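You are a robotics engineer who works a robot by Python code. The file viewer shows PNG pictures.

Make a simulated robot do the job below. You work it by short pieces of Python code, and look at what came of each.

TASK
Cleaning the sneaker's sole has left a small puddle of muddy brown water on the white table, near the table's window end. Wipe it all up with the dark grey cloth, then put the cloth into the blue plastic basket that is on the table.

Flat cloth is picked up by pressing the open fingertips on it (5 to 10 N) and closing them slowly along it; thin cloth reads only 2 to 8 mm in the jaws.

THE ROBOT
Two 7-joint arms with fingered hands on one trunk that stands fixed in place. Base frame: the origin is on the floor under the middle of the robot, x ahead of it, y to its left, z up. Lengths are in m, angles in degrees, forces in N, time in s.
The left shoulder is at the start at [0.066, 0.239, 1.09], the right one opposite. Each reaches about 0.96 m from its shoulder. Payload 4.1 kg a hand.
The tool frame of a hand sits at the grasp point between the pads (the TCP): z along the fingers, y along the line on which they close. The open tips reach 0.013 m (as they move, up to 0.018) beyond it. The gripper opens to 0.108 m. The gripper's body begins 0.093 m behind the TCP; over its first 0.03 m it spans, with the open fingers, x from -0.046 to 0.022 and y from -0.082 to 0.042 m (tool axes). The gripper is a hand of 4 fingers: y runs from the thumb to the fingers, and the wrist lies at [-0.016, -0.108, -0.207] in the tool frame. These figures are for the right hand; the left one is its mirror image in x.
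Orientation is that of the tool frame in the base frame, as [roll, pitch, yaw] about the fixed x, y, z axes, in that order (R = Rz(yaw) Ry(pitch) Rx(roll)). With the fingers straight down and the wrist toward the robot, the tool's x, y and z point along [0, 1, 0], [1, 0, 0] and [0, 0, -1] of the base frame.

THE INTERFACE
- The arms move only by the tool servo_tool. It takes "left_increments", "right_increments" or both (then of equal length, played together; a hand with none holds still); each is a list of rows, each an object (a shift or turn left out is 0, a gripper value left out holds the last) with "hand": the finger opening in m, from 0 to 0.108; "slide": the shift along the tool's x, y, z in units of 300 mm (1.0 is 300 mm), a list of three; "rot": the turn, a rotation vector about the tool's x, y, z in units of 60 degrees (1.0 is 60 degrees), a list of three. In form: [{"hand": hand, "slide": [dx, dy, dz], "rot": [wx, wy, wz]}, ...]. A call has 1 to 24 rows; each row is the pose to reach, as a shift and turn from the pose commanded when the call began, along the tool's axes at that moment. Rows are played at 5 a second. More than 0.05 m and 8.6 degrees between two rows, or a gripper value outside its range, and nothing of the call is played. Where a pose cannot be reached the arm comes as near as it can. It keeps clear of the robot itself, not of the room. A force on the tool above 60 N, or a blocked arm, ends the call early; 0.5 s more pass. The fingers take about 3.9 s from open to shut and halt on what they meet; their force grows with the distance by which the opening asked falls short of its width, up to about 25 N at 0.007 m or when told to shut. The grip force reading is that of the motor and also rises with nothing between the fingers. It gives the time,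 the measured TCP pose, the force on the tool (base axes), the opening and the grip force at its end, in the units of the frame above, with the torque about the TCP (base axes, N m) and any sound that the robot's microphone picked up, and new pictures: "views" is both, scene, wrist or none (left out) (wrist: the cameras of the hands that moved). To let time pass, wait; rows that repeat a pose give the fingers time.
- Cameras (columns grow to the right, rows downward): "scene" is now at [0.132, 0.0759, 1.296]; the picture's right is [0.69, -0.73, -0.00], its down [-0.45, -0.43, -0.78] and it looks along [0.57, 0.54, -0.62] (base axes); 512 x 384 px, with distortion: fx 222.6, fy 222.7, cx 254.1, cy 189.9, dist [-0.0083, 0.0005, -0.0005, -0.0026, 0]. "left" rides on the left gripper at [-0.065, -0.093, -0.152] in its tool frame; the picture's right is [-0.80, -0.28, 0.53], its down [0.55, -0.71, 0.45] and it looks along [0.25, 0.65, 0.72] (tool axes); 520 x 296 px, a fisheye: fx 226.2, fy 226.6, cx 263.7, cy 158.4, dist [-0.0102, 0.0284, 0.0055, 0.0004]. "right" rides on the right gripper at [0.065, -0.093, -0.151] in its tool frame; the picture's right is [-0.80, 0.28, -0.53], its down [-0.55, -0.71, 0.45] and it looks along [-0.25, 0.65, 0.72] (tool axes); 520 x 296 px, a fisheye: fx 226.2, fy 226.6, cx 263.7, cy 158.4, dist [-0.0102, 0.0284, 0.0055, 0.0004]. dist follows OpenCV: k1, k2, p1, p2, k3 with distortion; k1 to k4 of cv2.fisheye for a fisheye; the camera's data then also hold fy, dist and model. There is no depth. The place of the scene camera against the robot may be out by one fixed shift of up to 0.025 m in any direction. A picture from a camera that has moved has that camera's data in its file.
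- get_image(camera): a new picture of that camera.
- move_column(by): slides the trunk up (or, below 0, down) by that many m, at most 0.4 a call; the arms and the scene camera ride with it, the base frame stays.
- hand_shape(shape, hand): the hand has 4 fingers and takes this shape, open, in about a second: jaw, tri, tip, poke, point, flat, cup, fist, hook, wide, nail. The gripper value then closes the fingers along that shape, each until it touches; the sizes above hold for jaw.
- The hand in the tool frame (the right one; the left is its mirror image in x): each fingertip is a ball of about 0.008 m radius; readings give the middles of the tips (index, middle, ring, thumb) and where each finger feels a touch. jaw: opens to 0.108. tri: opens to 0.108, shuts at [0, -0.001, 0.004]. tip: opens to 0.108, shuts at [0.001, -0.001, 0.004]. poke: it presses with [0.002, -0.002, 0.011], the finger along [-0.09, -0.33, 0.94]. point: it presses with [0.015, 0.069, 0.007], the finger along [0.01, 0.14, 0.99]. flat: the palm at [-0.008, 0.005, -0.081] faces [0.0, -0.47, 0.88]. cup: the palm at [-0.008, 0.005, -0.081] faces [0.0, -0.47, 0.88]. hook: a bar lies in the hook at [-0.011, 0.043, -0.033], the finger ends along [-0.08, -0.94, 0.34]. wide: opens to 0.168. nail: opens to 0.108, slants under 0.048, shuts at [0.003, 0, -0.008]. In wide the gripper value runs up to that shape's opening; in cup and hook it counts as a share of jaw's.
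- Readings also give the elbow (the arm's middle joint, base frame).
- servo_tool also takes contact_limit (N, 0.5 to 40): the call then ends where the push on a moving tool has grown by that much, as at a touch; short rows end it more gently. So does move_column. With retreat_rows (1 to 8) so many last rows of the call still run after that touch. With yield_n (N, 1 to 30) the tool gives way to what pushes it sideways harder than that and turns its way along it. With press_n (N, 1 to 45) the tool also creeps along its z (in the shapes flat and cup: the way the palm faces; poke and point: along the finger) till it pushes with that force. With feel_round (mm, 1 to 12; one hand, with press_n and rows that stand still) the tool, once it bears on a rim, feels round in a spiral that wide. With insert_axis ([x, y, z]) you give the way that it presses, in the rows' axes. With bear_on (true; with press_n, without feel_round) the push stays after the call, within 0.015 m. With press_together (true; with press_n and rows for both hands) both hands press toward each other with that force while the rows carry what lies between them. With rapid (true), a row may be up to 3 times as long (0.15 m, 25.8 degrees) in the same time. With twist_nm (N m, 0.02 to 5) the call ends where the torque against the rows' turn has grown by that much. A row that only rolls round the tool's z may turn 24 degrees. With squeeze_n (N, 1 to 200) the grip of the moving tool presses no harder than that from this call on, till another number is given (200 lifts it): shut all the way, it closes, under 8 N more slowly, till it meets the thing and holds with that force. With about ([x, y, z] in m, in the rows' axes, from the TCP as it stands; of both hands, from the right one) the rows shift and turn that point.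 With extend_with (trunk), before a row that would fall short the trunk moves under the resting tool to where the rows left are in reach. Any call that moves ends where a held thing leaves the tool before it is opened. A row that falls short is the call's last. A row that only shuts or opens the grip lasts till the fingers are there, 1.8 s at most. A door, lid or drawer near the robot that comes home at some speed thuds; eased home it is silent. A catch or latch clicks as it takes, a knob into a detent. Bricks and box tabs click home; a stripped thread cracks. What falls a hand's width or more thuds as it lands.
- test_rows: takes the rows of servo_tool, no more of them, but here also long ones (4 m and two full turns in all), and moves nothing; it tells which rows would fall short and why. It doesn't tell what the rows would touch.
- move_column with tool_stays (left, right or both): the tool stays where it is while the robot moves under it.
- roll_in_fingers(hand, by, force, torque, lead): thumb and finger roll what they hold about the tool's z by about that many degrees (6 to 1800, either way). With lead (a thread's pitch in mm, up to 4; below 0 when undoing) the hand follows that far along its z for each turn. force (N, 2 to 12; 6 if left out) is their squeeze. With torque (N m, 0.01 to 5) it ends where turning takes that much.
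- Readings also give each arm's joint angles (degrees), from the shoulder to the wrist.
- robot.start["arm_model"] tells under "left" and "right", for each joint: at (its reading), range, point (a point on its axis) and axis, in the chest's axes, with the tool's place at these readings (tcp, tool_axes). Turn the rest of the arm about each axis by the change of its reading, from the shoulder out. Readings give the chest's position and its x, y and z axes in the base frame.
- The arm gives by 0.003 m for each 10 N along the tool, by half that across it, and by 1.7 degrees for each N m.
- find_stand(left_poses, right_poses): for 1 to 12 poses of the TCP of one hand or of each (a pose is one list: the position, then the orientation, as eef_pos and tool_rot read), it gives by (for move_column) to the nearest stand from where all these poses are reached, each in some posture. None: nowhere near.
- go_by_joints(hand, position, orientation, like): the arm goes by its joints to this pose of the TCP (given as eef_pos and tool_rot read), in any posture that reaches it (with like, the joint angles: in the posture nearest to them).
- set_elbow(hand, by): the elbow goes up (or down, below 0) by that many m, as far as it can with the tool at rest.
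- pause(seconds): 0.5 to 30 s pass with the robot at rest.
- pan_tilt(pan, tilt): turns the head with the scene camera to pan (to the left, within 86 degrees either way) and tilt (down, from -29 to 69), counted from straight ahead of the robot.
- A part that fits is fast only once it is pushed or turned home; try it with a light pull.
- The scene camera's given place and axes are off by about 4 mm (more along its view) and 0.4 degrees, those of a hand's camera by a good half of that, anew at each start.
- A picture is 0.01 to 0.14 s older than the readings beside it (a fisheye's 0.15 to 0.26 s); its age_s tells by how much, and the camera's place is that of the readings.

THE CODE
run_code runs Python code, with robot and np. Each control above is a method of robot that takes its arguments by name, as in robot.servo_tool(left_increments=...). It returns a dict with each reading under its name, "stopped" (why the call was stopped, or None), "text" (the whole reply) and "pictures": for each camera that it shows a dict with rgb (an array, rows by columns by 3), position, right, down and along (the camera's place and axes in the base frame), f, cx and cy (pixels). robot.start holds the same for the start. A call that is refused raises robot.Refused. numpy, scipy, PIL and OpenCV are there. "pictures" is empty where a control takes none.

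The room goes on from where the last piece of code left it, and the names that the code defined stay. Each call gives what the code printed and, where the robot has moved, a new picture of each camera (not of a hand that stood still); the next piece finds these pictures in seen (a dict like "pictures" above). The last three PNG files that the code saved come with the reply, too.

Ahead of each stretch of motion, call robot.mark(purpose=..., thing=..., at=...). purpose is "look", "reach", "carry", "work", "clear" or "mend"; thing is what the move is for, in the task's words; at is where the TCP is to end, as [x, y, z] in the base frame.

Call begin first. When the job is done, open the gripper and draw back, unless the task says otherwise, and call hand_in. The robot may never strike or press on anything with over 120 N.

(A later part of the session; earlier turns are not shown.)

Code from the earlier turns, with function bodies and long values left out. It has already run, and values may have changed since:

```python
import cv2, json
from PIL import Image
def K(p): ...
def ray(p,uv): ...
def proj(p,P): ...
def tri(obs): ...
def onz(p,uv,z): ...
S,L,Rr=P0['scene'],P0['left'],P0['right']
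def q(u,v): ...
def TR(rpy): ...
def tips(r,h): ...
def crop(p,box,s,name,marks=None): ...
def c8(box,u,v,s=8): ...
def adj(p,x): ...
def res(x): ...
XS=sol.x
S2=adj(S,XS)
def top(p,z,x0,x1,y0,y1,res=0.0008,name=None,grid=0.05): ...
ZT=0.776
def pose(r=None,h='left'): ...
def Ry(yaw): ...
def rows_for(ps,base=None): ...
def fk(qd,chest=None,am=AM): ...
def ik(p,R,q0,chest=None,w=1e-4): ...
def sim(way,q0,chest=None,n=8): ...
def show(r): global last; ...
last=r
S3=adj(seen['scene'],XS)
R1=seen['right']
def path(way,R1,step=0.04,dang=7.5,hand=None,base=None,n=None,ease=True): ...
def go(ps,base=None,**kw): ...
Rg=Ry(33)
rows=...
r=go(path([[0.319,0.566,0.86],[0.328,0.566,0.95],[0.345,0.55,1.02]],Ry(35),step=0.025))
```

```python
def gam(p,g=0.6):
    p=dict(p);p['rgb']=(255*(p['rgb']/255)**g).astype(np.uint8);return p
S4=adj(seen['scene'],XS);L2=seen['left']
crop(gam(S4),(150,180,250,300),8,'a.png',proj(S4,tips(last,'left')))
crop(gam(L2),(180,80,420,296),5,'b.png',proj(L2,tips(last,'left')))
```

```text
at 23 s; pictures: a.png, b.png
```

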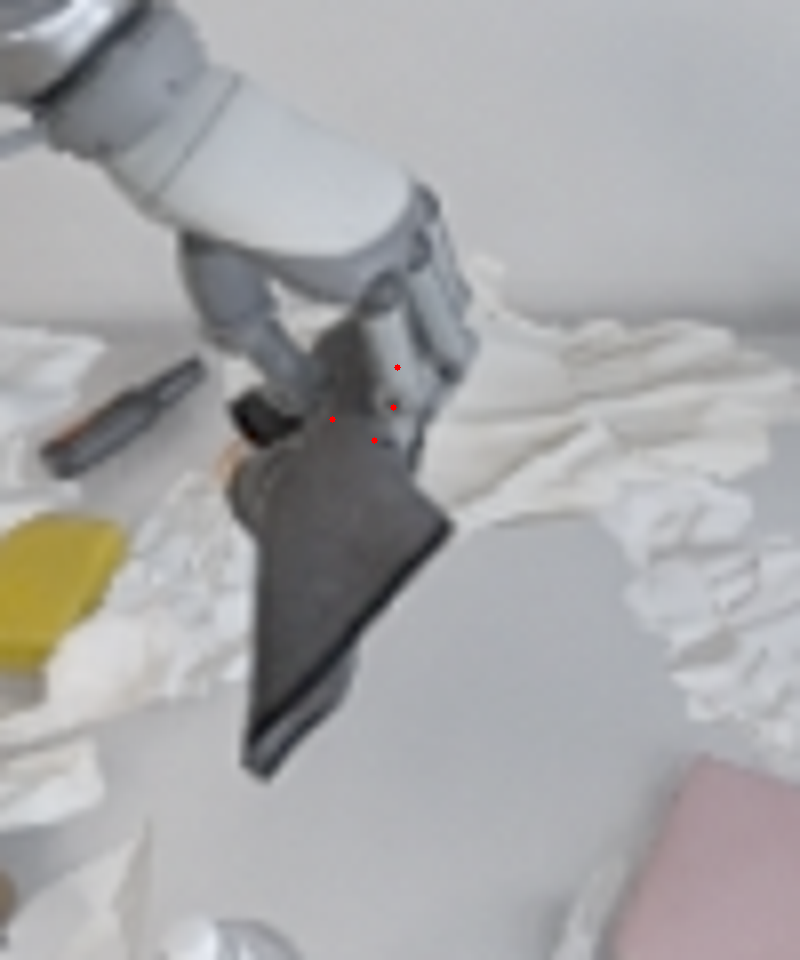

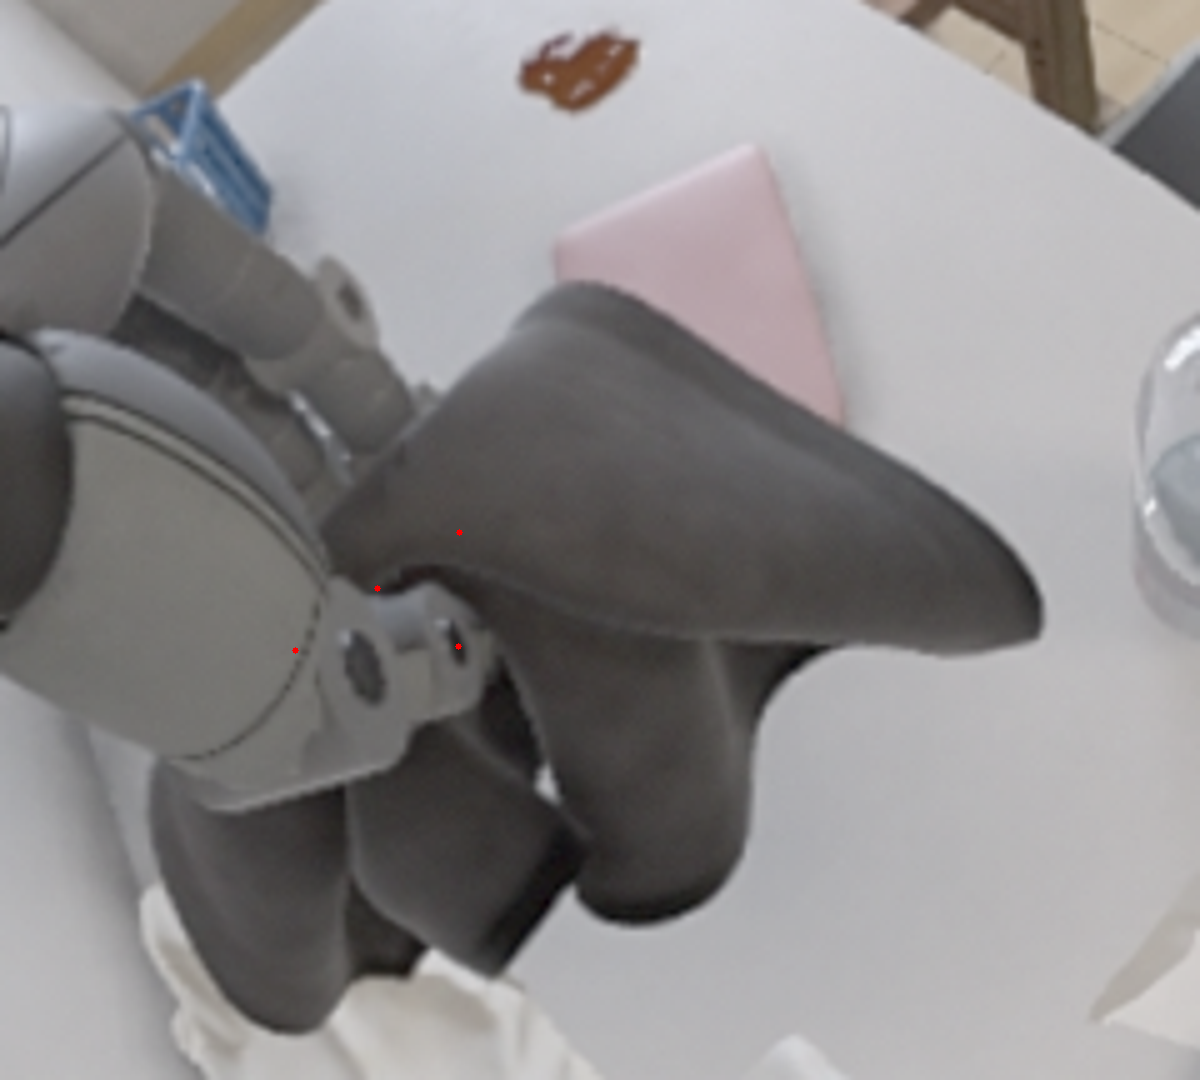

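```python
p,R=pose()
for n,a,b in [('tip',(250,745),(1040,625)),('bulge',(452,525),(580,283)),('lobe',(228,490),(650,920)),('far',(235,405),(495,975)),('far2',(235,405),(280,1033)),('under',(350,690),(830,650))]:
    X,e=tri([(S4,c8((150,180),*a)),(L2,c8((180,80),*b,s=5))]);print(n,X,R.T@(X-p),np.round(e,4))
def brown(im):
    im=im.astype(int);return (im[...,0]-im[...,2]>25)&(im[...,0]-im[...,1]>18)&(im[...,1]>=im[...,2]+5)
for nm,pp in [('S2',S2),('L',L),('S3',S3),('R1',R1)]:
    im=top(pp,ZT,0.42,0.58,0.12,0.25,res=0.001,grid=0);m=brown(im);i,j=np.nonzero(m);x=0.58-i*.001;y=0.25-j*.001
    print(nm,x.min(),x.max(),y.min(),y.max(),x.mean(),y.mean(),m.sum())
```

```text
tip [0.2566 0.517  0.9193] [-0.0909 -0.0248  0.0991] [0.001 0.001]
bulge [0.3395 0.4785 1.0099] [-0.0451  0.0541  0.0084] [0.004 0.004]
lobe [0.3096 0.5893 0.9741] [-0.0062 -0.0539  0.0441] [0.005 0.005]
far [0.3257 0.6028 1.0007] [ 0.0145 -0.0558  0.0174] [0.003 0.003]
far2 [0.337  0.6112 1.0114] [ 0.0287 -0.0562  0.0066] [0.0206 0.0206]
under [0.3055 0.5198 0.9031] [-0.049   0.0008  0.1151] [0.0025 0.0025]
S2 0.46199999999999997 0.5319999999999999 0.155 0.215 0.4963949086161879 0.18286096605744123 3064
L 0.46199999999999997 0.5339999999999999 0.153 0.215 0.49765142681804225 0.18192022092666463 3259
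S3 0.45999999999999996 0.5279999999999999 0.155 0.213 0.4929948857824752 0.18187828162291167 2933
R1 0.45799999999999996 0.5289999999999999 0.154 0.213 0.49272608 0.18135232 3125
at 23 s; pictures: none, as the robot has not moved
```

```python
C=np.array([0.496,0.183,0]);YW=45;Rw=Ry(YW);v=Rw[:,0];u=Rw[:,1]
def W(a,b,z): return C+a*u+b*v+np.array([0,0,z])
ps=path([[0.46,0.33,1.01],W(0.085,0.025,0.955),W(0.125,0.015,0.905)],Rw,step=0.04)
ps2=path([W(0.105,0.01,0.86),W(0.06,0.0,0.82)],Rw,step=0.022,base=(ps[-1][0],Rw))
print(len(ps),len(ps2),robot.test_rows(left_increments=rows_for(ps+ps2))['text'])
robot.mark(purpose='carry',thing='dark grey cloth',at=[float(x) for x in W(0.06,0,0.82)])
r=go(ps+ps2)
```

```text
16 8 every row is in reach
left fingertips at the last pose, as now bent (base frame): [[0.542, 0.124, 0.814], [0.555, 0.138, 0.813], [0.565, 0.153, 0.816], [0.533, 0.144, 0.816]]
stopped: None
  time_s 28.6
  left_eef_pos [0.5381, 0.1408, 0.8155]
  left_tool_rot [-179.7, -0.2, 45.2]
  left_force [-0.5, 0.0, -0.1]
  left_wrist_torque [0.02, 0.0, 0.01]
  left_opening 0.0086
  left_grip_force 25.0
  left_shape jaw
  left_fingertips [[-0.0088, 0.0149, 0.0035], [0.0093, 0.0146, 0.0046], [0.0268, 0.008, 0.0007], [-0.0011, -0.0057, 0.0014]]
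  left_joint angles [11.0, 27.1, -37.6, 103.2, 29.3, -57.3, -2.6]
  left_elbow [0.1717, 0.3923, 1.0297]
  left joints allow a turn about the tool's z of [250.0, -70.0]
  chest position [0.0051, 0.0013, 1.3699]
at 29 s; pictures: scene, left
```

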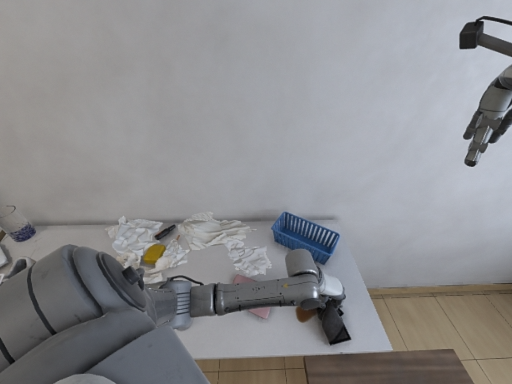

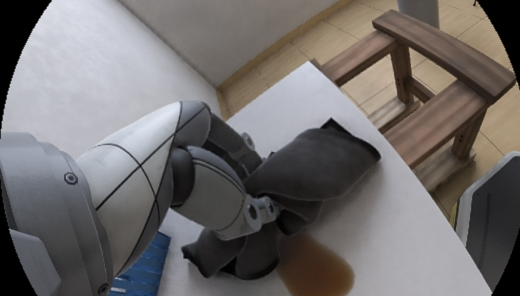

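```python
def look(box=(150,90,420,296)):
    global Ls,Ss,Rs
    Ls=robot.get_image(camera='left')['pictures']['left'];Ss=adj(robot.get_image(camera='scene')['pictures']['scene'],XS);Rs=robot.get_image(camera='right')['pictures']['right']
    crop(gam(Ls,.7),box,4,'a.png');crop(gam(Rs,.7),(20,130,200,296),5,'b.png');crop(gam(Ss,.7),(220,200,400,370),5,'c.png')
look()
```

```text
at 30 s; pictures: a.png, b.png, c.png
```

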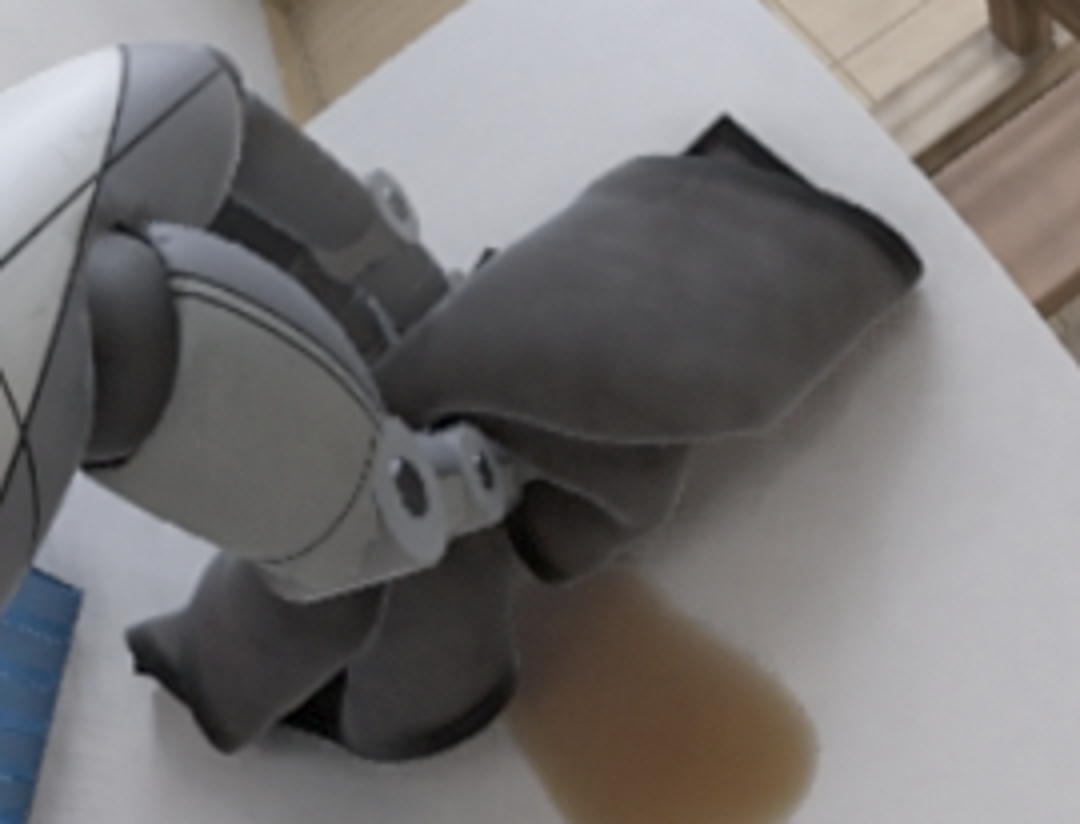

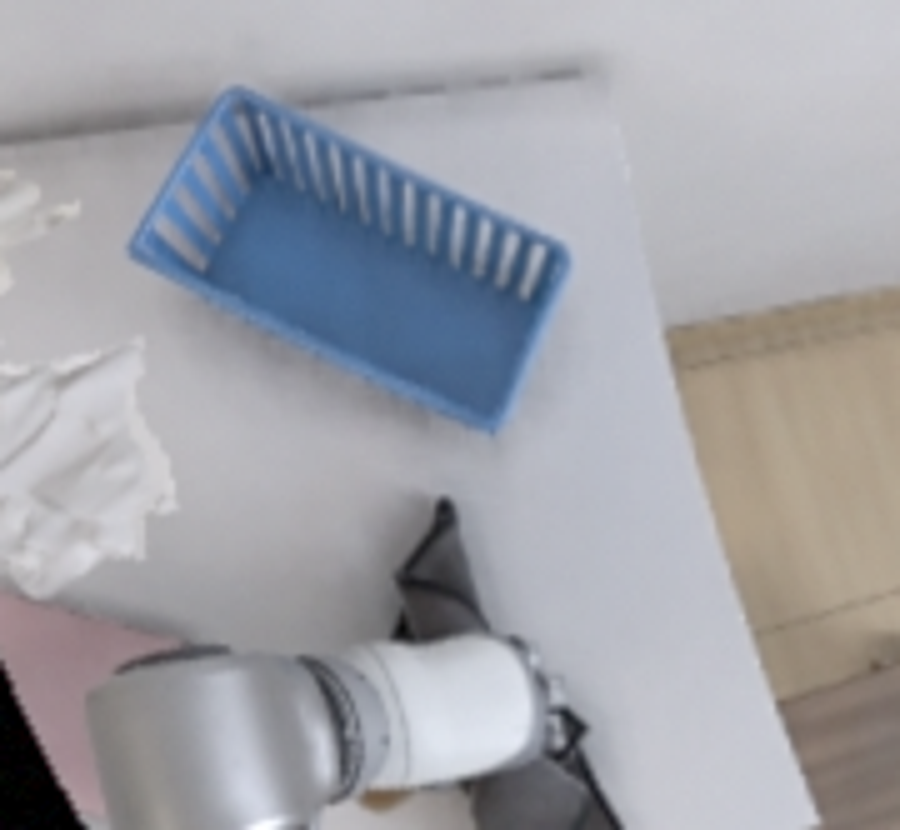

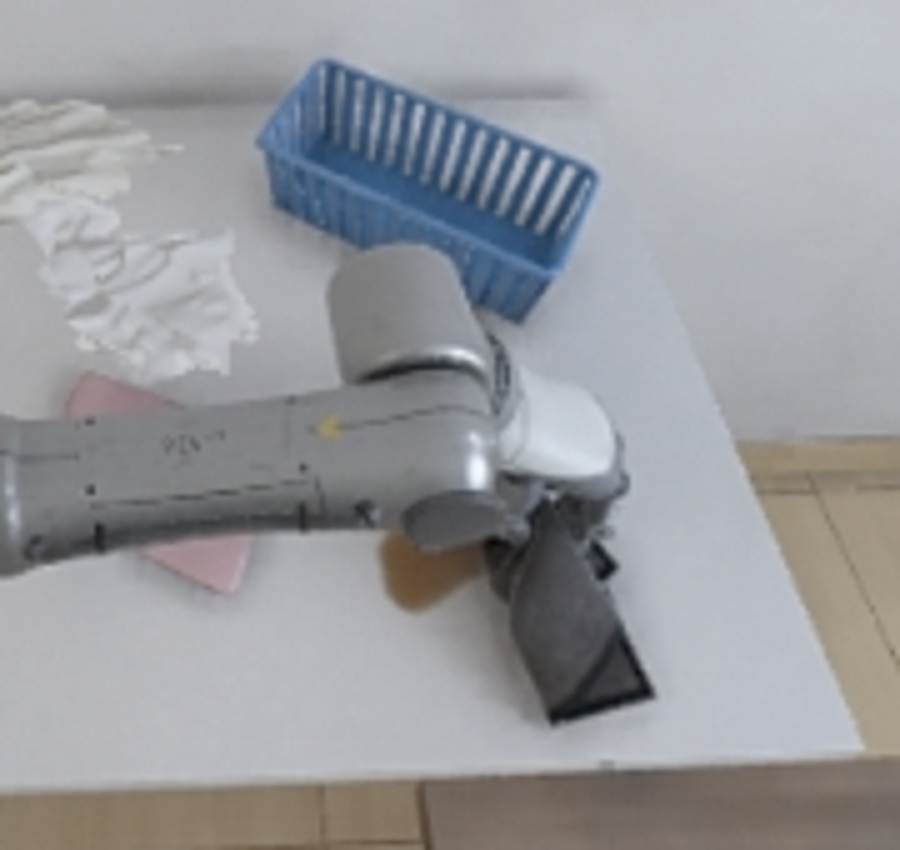

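```python
robot.mark(purpose='work',thing='puddle of muddy water',at=[float(x) for x in W(0.035,0,0.79)])
r=go([(W(0.048,0.002,0.806),Rw),(W(0.04,0,0.799),Rw),(W(0.036,0,0.794),Rw),(W(0.034,0,0.79),Rw),(W(0.033,0,0.786),Rw)],contact_limit=3)
```

```text
stopped: stopped in row 4 (left hand): the force on the tool changed by as much as was asked; the commanded pose now lies on the row's line, as far along as the tool got
  time_s 31.8
  left_eef_pos [0.5259, 0.1571, 0.7998]
  left_tool_rot [179.8, -0.1, 45.2]
  left_force [-0.4, 0.2, 2.5]
  left_wrist_torque [-0.02, 0.0, 0.0]
  left_opening 0.0086
  left_grip_force 24.6
  left_shape jaw
  left_fingertips [[-0.0088, 0.0149, 0.0035], [0.0093, 0.0146, 0.0046], [0.0268, 0.008, 0.0007], [-0.0011, -0.0057, 0.0014]]
  left_joint angles [8.5, 28.6, -37.4, 103.2, 30.1, -54.3, -4.2]
  left_elbow [0.155, 0.402, 1.0312]
  left joints allow a turn about the tool's z of [250.0, -70.0]
  chest position [0.0049, 0.0013, 1.3699]
at 32 s; pictures: scene, left
```

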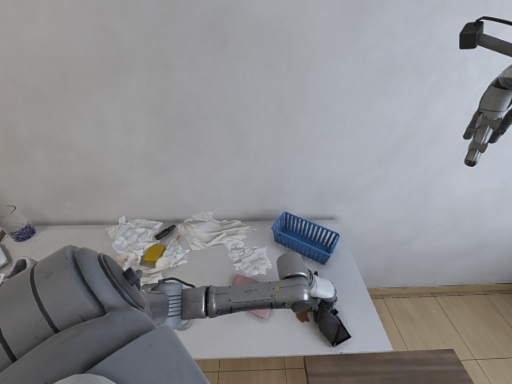

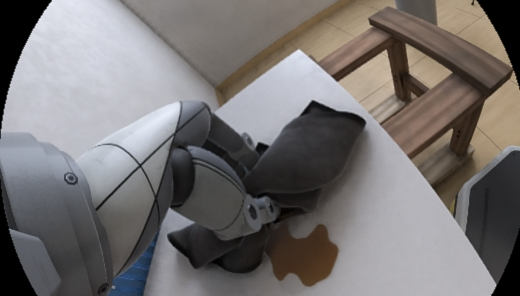

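```python
Ls=robot.get_image(camera='left')['pictures']['left']
_=top(gam(Ls,.8),ZT,0.38,0.66,0.02,0.32,res=0.0003,name='a.png')
crop(gam(Ls,.7),(150,90,420,296),4,'b.png')
```

```text
at 32 s; pictures: a.png, b.png
```

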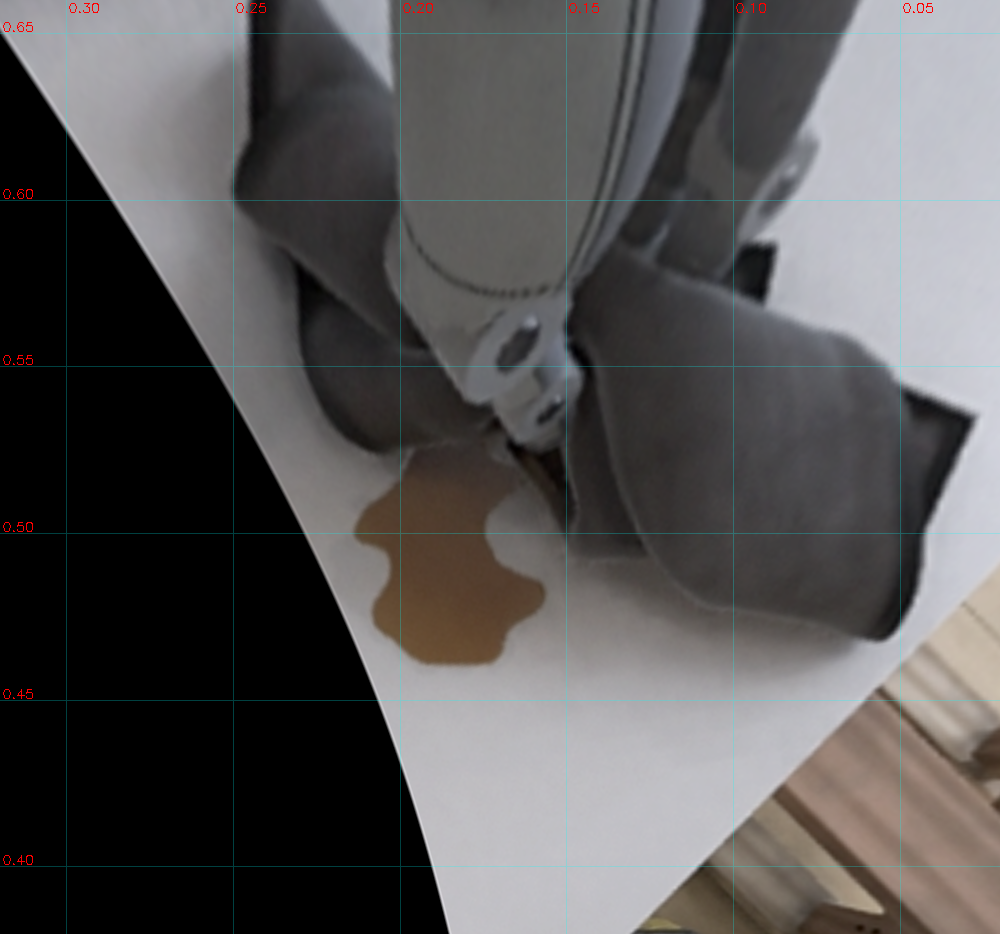

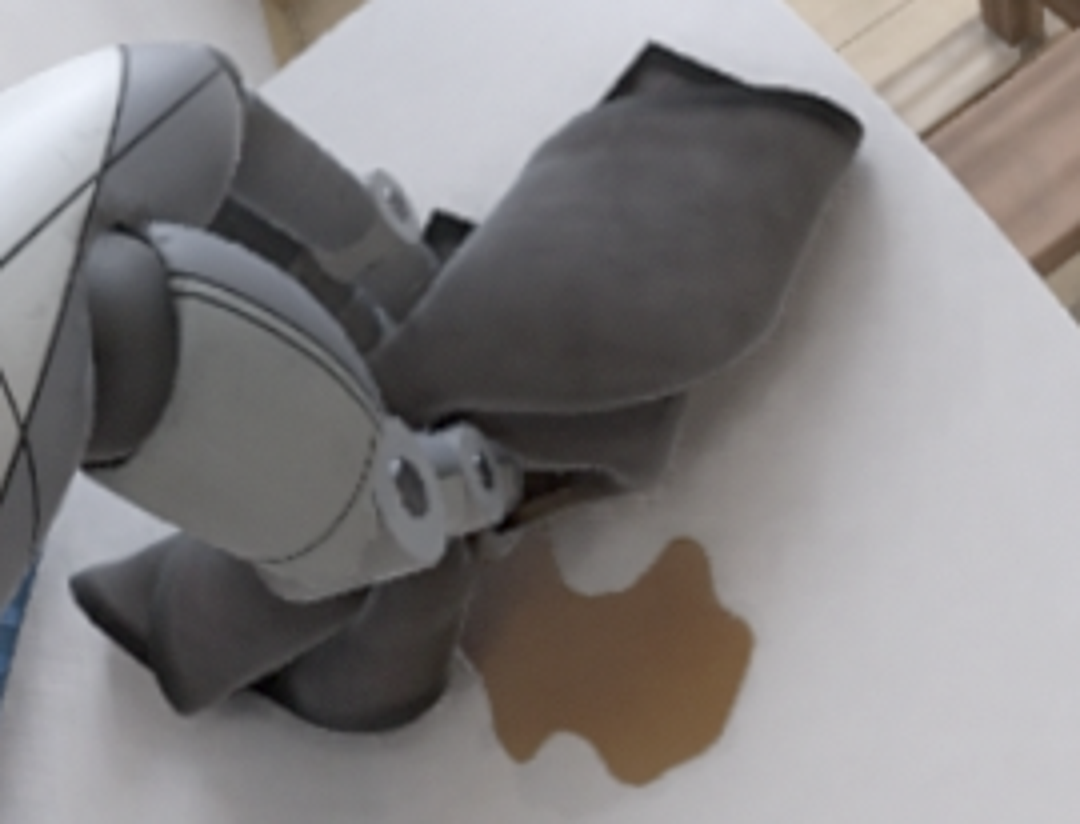

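```python
p,R=pose();z=p[2]
way=[[0.512,0.188,z],[0.485,0.21,z],[0.457,0.207,z],[0.452,0.182,z],[0.475,0.168,z],[0.51,0.16,z],[0.55,0.12,z]]
robot.mark(purpose='work',thing='puddle of muddy water',at=[0.55,0.12,float(z)])
r=go(path(way,R,n=24),press_n=4)
look()
```

```text
stopped: None
  time_s 37.0
  left_eef_pos [0.5478, 0.1195, 0.7991]
  left_tool_rot [179.9, 0.3, 45.2]
  left_force [-0.6, 0.4, 2.7]
  left_wrist_torque [-0.02, 0.01, 0.01]
  left_opening 0.0086
  left_grip_force 24.7
  left_shape jaw
  left_fingertips [[-0.0088, 0.0149, 0.0035], [0.0093, 0.0146, 0.0046], [0.0268, 0.008, 0.0007], [-0.0011, -0.0057, 0.0014]]
  left_joint angles [12.7, 24.3, -39.1, 98.4, 28.3, -54.8, -2.7]
  left_elbow [0.1796, 0.377, 1.0257]
  left joints allow a turn about the tool's z of [210.0, -70.0]
  chest position [0.0048, 0.0013, 1.3699]
at 37 s; pictures: scene, left, a.png, b.png, c.png
```

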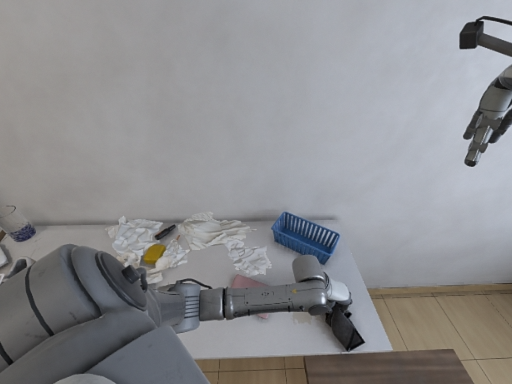

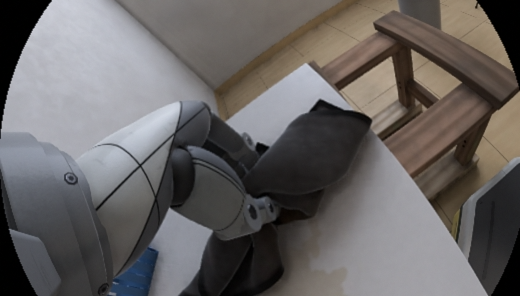

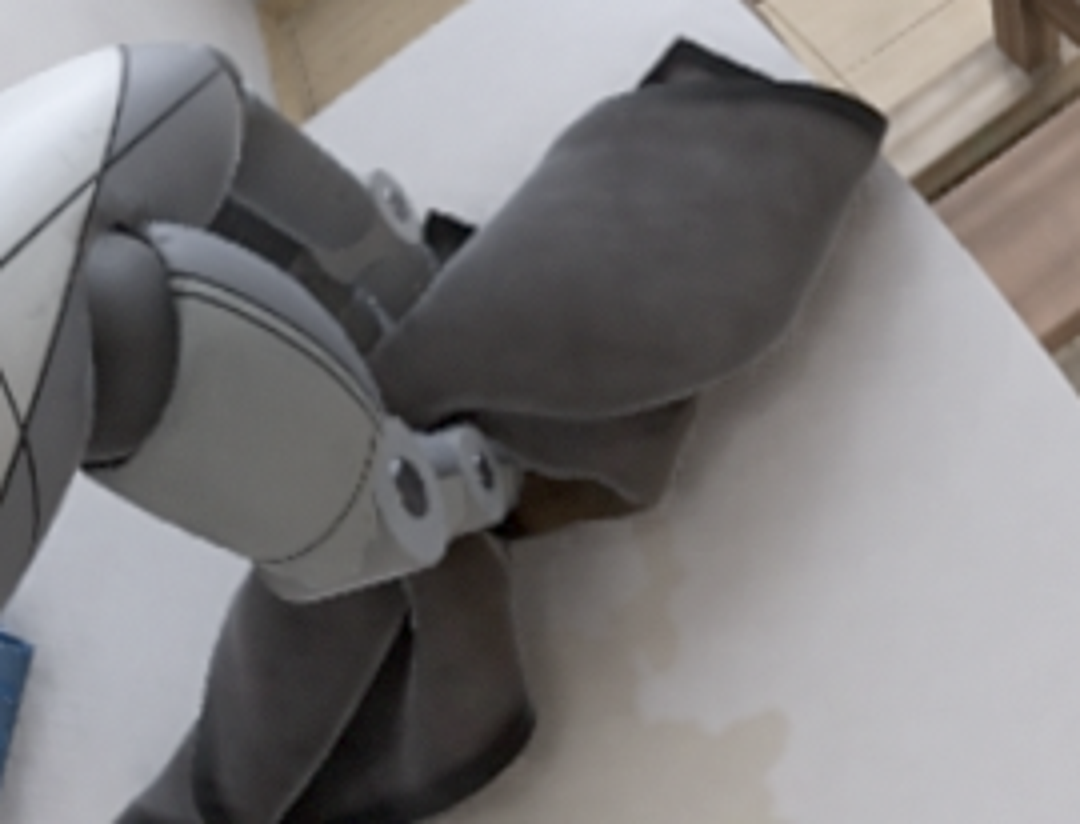

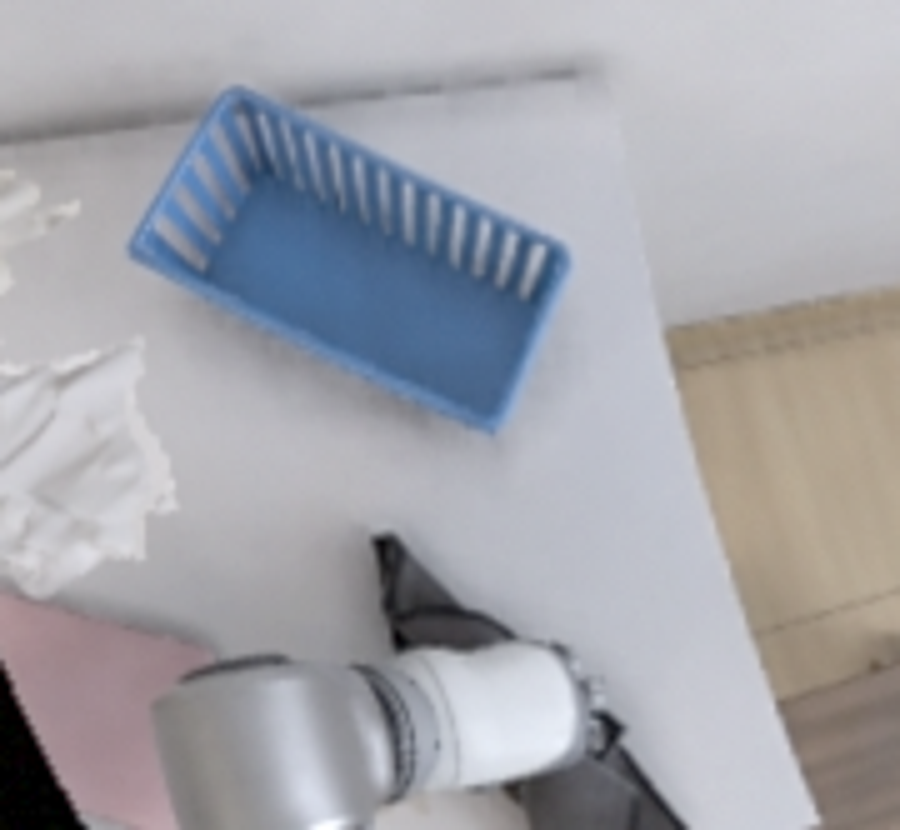

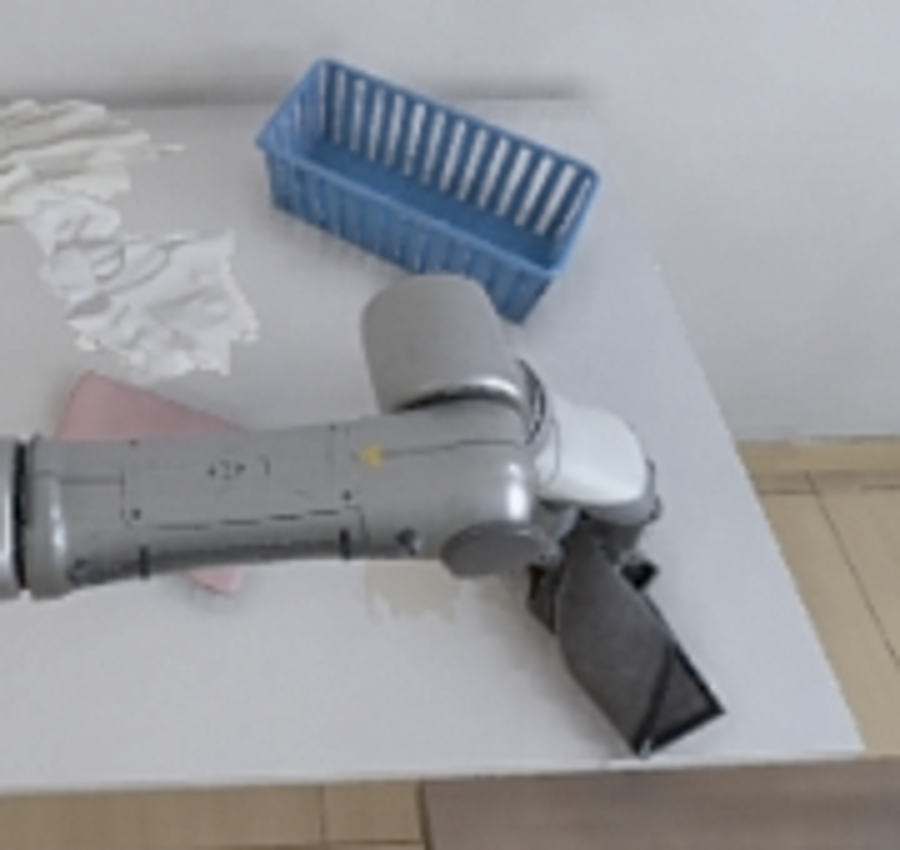

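```python
def grab(cam,n=4):
    ps=[robot.get_image(camera=cam)['pictures'][cam] for _ in range(n)]
    p=dict(ps[-1]);p['f32']=np.mean([x['rgb'].astype(np.float32) for x in ps],0);p['rgb']=p['f32'].round().astype(np.uint8)
    return adj(p,XS) if cam=='scene' else p
def film(p):
    a=p.get('f32',p['rgb'].astype(np.float32));d=(a[...,0]-a[...,2])/(a.mean(2)+10)
    o=dict(p);g=np.clip((d+0.07)/0.25,0,1);im=cv2.applyColorMap((g*255).astype(np.uint8),cv2.COLORMAP_TURBO)[...,::-1].copy();im[a.mean(2)<70]=0;o['rgb']=im;return o
def maps(cams=('left','scene','right'),box=(0.36,0.70,0.0,0.34)):
    out={}
    for c,nm in zip(cams,'abc'):
        p=grab(c);out[c]=p
        Image.fromarray(np.hstack([top(p,ZT,*box,res=0.00045),top(film(p),ZT,*box,res=0.00045)])).save(nm+'.png')
    return out
M=maps()
```

```text
at 37 s; pictures: a.png, b.png, c.png
```

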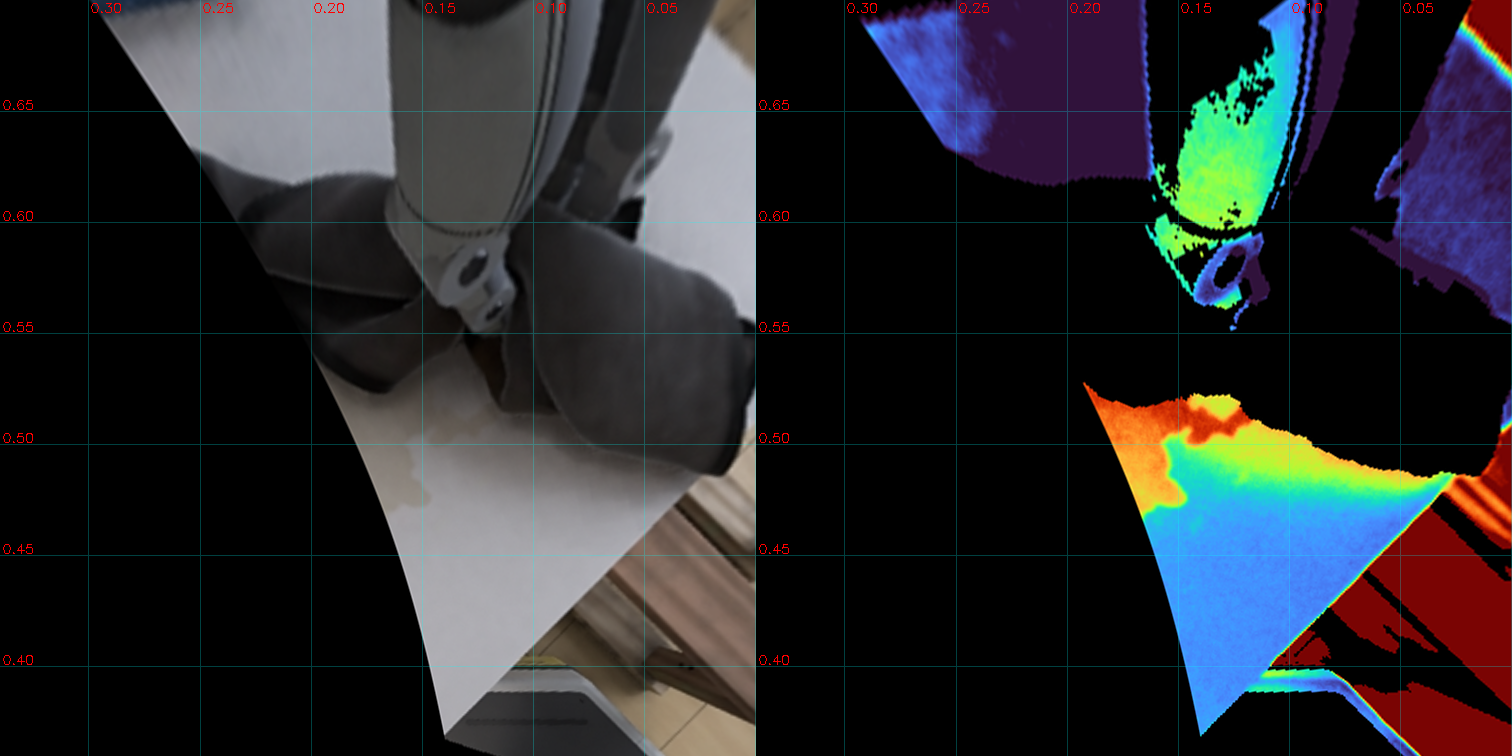

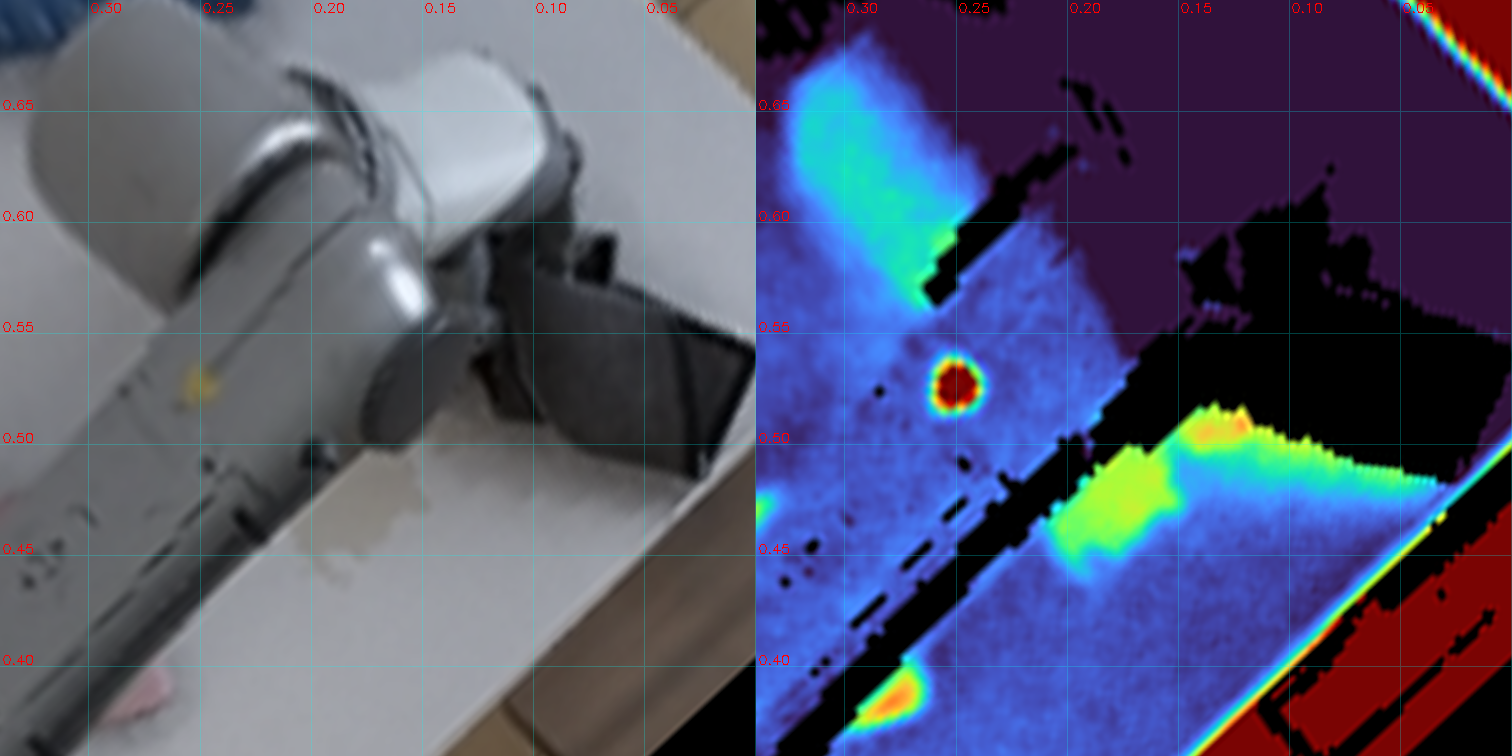

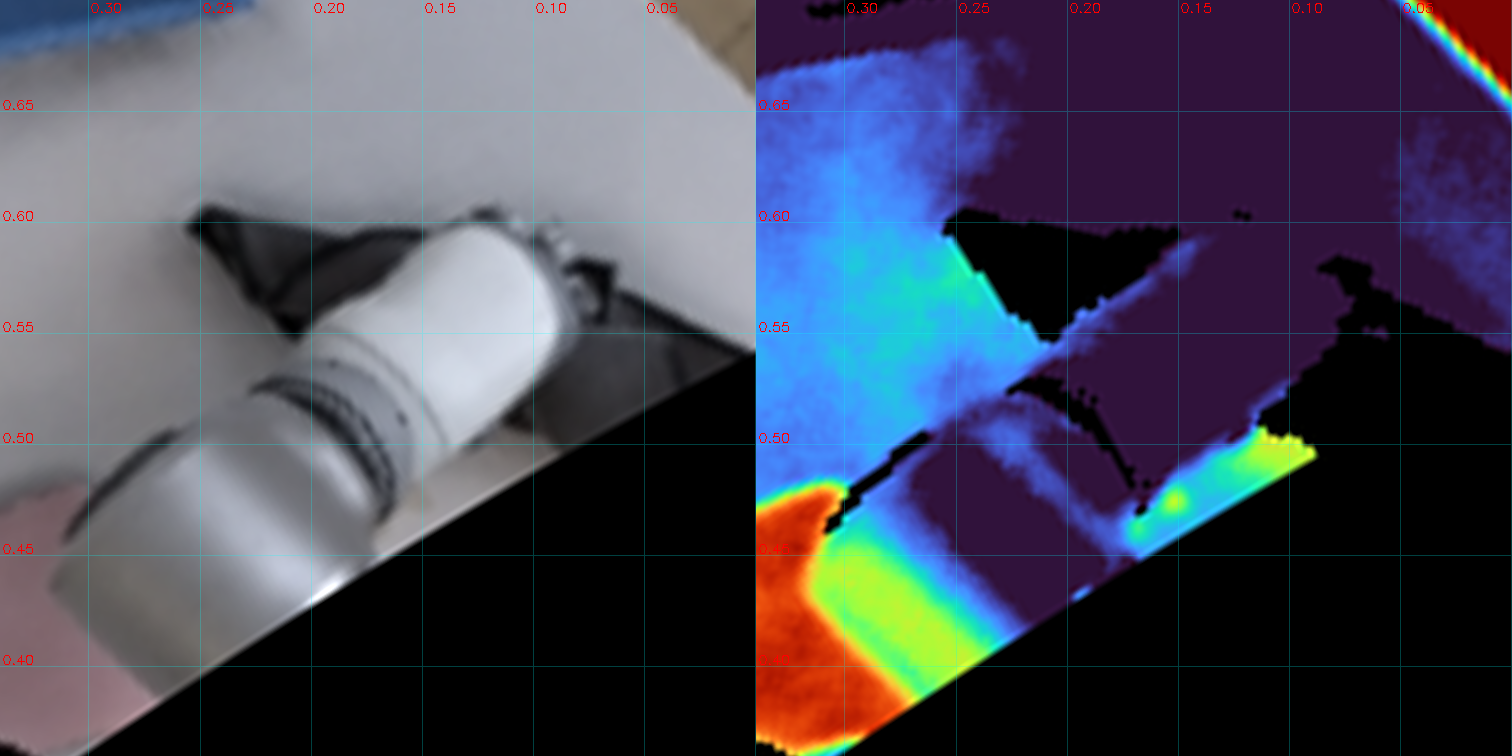

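```python
p,R=pose();z=p[2]
way=[[0.508,0.128,z],[0.472,0.155,z],[0.443,0.19,z],[0.456,0.208,z],[0.485,0.185,z],[0.51,0.175,z],[0.53,0.205,z]]
robot.mark(purpose='work',thing='puddle of muddy water',at=[0.53,0.205,float(z)])
r=go(path(way,R,n=24),press_n=8)
M=maps(('left','scene'))
```

```text
stopped: None
  time_s 42.4
  left_eef_pos [0.5306, 0.2033, 0.7988]
  left_tool_rot [179.4, 0.4, 45.1]
  left_force [-1.4, -2.5, 6.7]
  left_wrist_torque [-0.14, -0.05, 0.01]
  left_opening 0.0081
  left_grip_force 24.6
  left_shape jaw
  left_fingertips [[-0.0088, 0.0149, 0.0035], [0.0093, 0.0146, 0.0046], [0.0268, 0.008, 0.0007], [-0.0011, -0.0057, 0.0014]]
  left_joint angles [9.1, 34.7, -36.9, 102.1, 37.3, -50.0, -6.8]
  left_elbow [0.1586, 0.4374, 1.0552]
  left joints allow a turn about the tool's z of [250.0, -90.0]
  chest position [0.0043, 0.001, 1.3683]
at 42 s; pictures: scene, left, a.png, b.png
```

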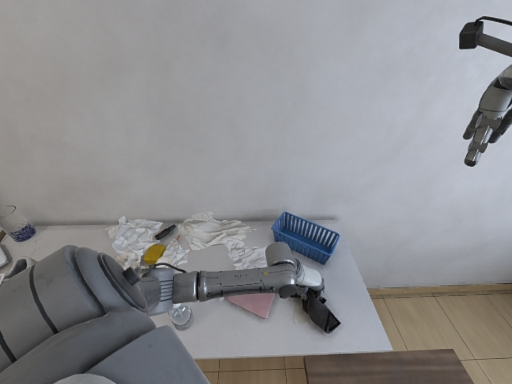

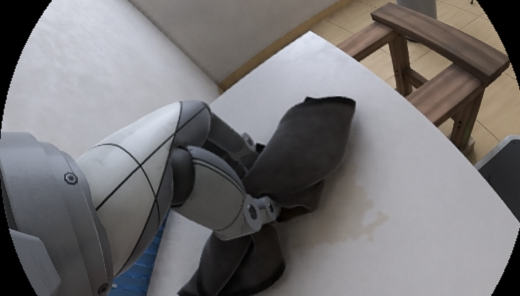

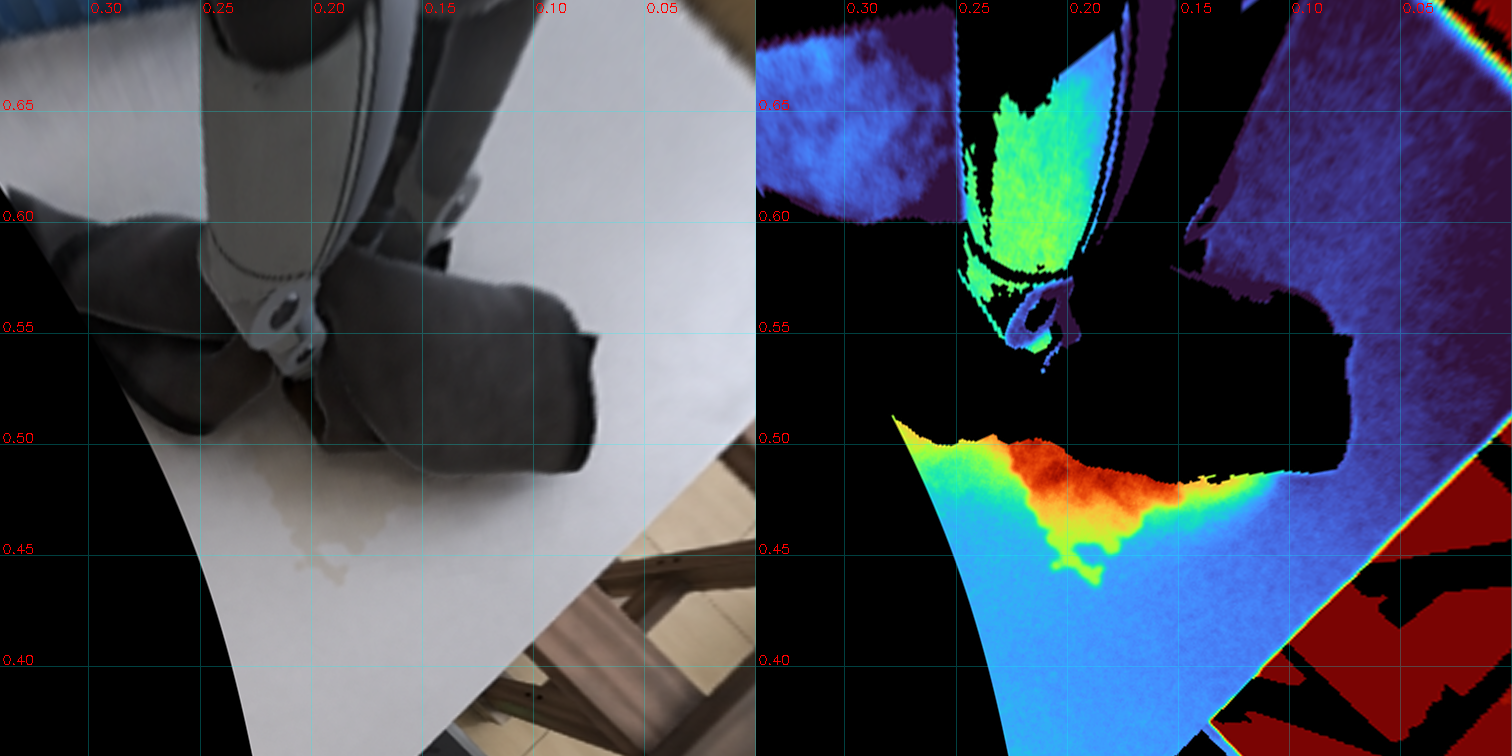

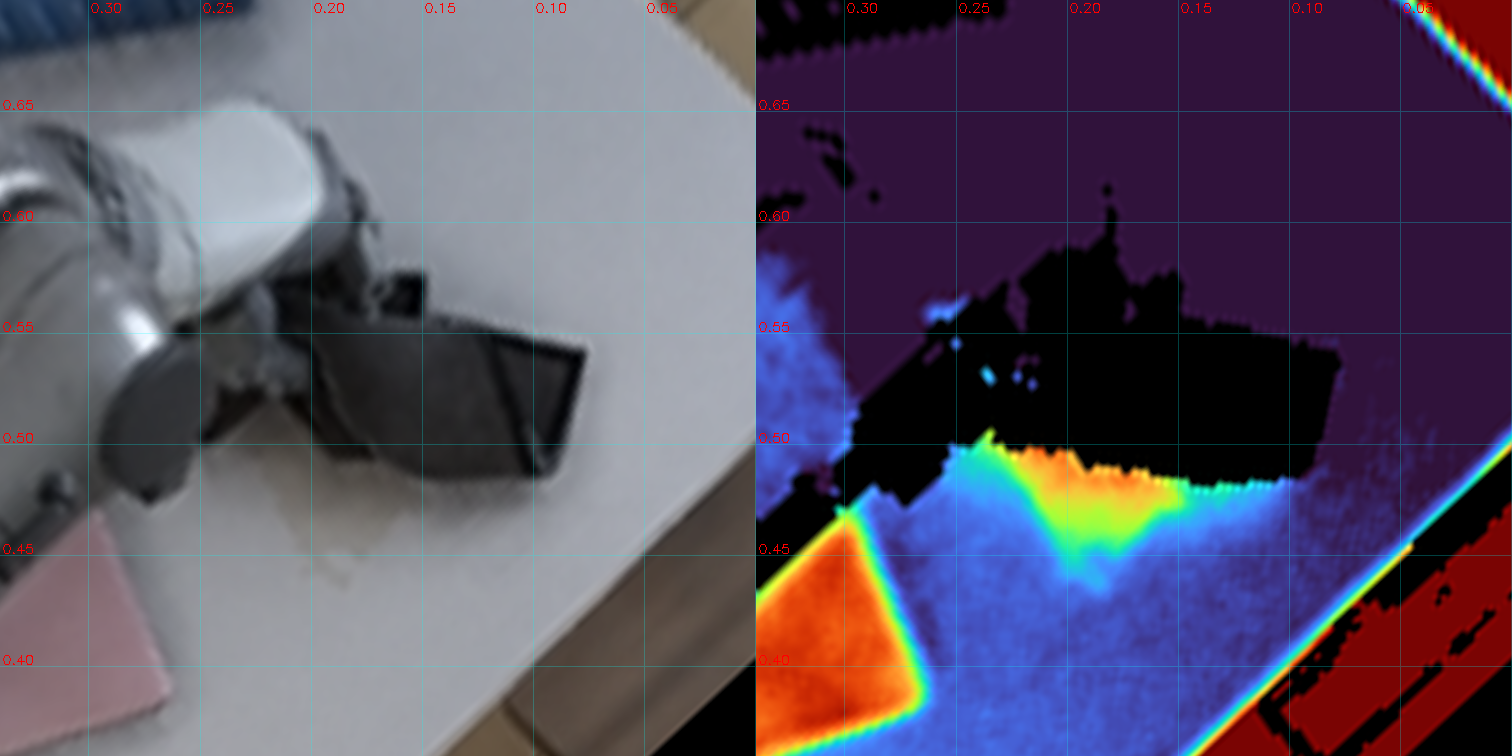

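```python
def samp(p,x,y,r=0.004):
    a=p.get('f32',p['rgb'].astype(np.float32));g=np.array([[x+i,y+j,ZT] for i in np.linspace(-r,r,5) for j in np.linspace(-r,r,5)]);uv=proj(p,g).astype(np.float32)
    return cv2.remap(a,uv[:,0:1],uv[:,1:2],cv2.INTER_LINEAR).reshape(-1,3).mean(0)
for pt in [(0.465,0.185),(0.475,0.175),(0.47,0.2),(0.48,0.165)]:
    print(pt,'before',(samp(Ss,*pt)/samp(Ss,0.43,0.16)).round(3),'after',(samp(M['scene'],*pt)/samp(M['scene'],0.43,0.16)).round(3))
def enh(p,lo=110,hi=190):
    p=dict(p);p['rgb']=np.clip((p.get('f32',p['rgb'].astype(np.float32))-lo)/(hi-lo)*255,0,255).astype(np.uint8);return p
bx=(0.41,0.56,0.1,0.25)
Image.fromarray(np.vstack([np.hstack([top(enh(x,70,190),ZT,*bx,res=0.0003) for x in (Ls,M['left'])]),np.hstack([top(enh(x,70,190),ZT,*bx,res=0.0003) for x in (Ss,M['scene'])])])).save('a.png')
crop(gam(M['left'],.6),(170,80,420,296),5,'b.png')
M2=M
```

```text
(0.465, 0.185) before [0.864 0.837 0.781] after [0.779 0.745 0.695]
(0.475, 0.175) before [0.843 0.812 0.748] after [0.633 0.595 0.544]
(0.47, 0.2) before [0.814 0.796 0.744] after [0.74  0.703 0.652]
(0.48, 0.165) before [0.825 0.787 0.732] after [0.544 0.506 0.461]
at 42 s; pictures: a.png, b.png
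```

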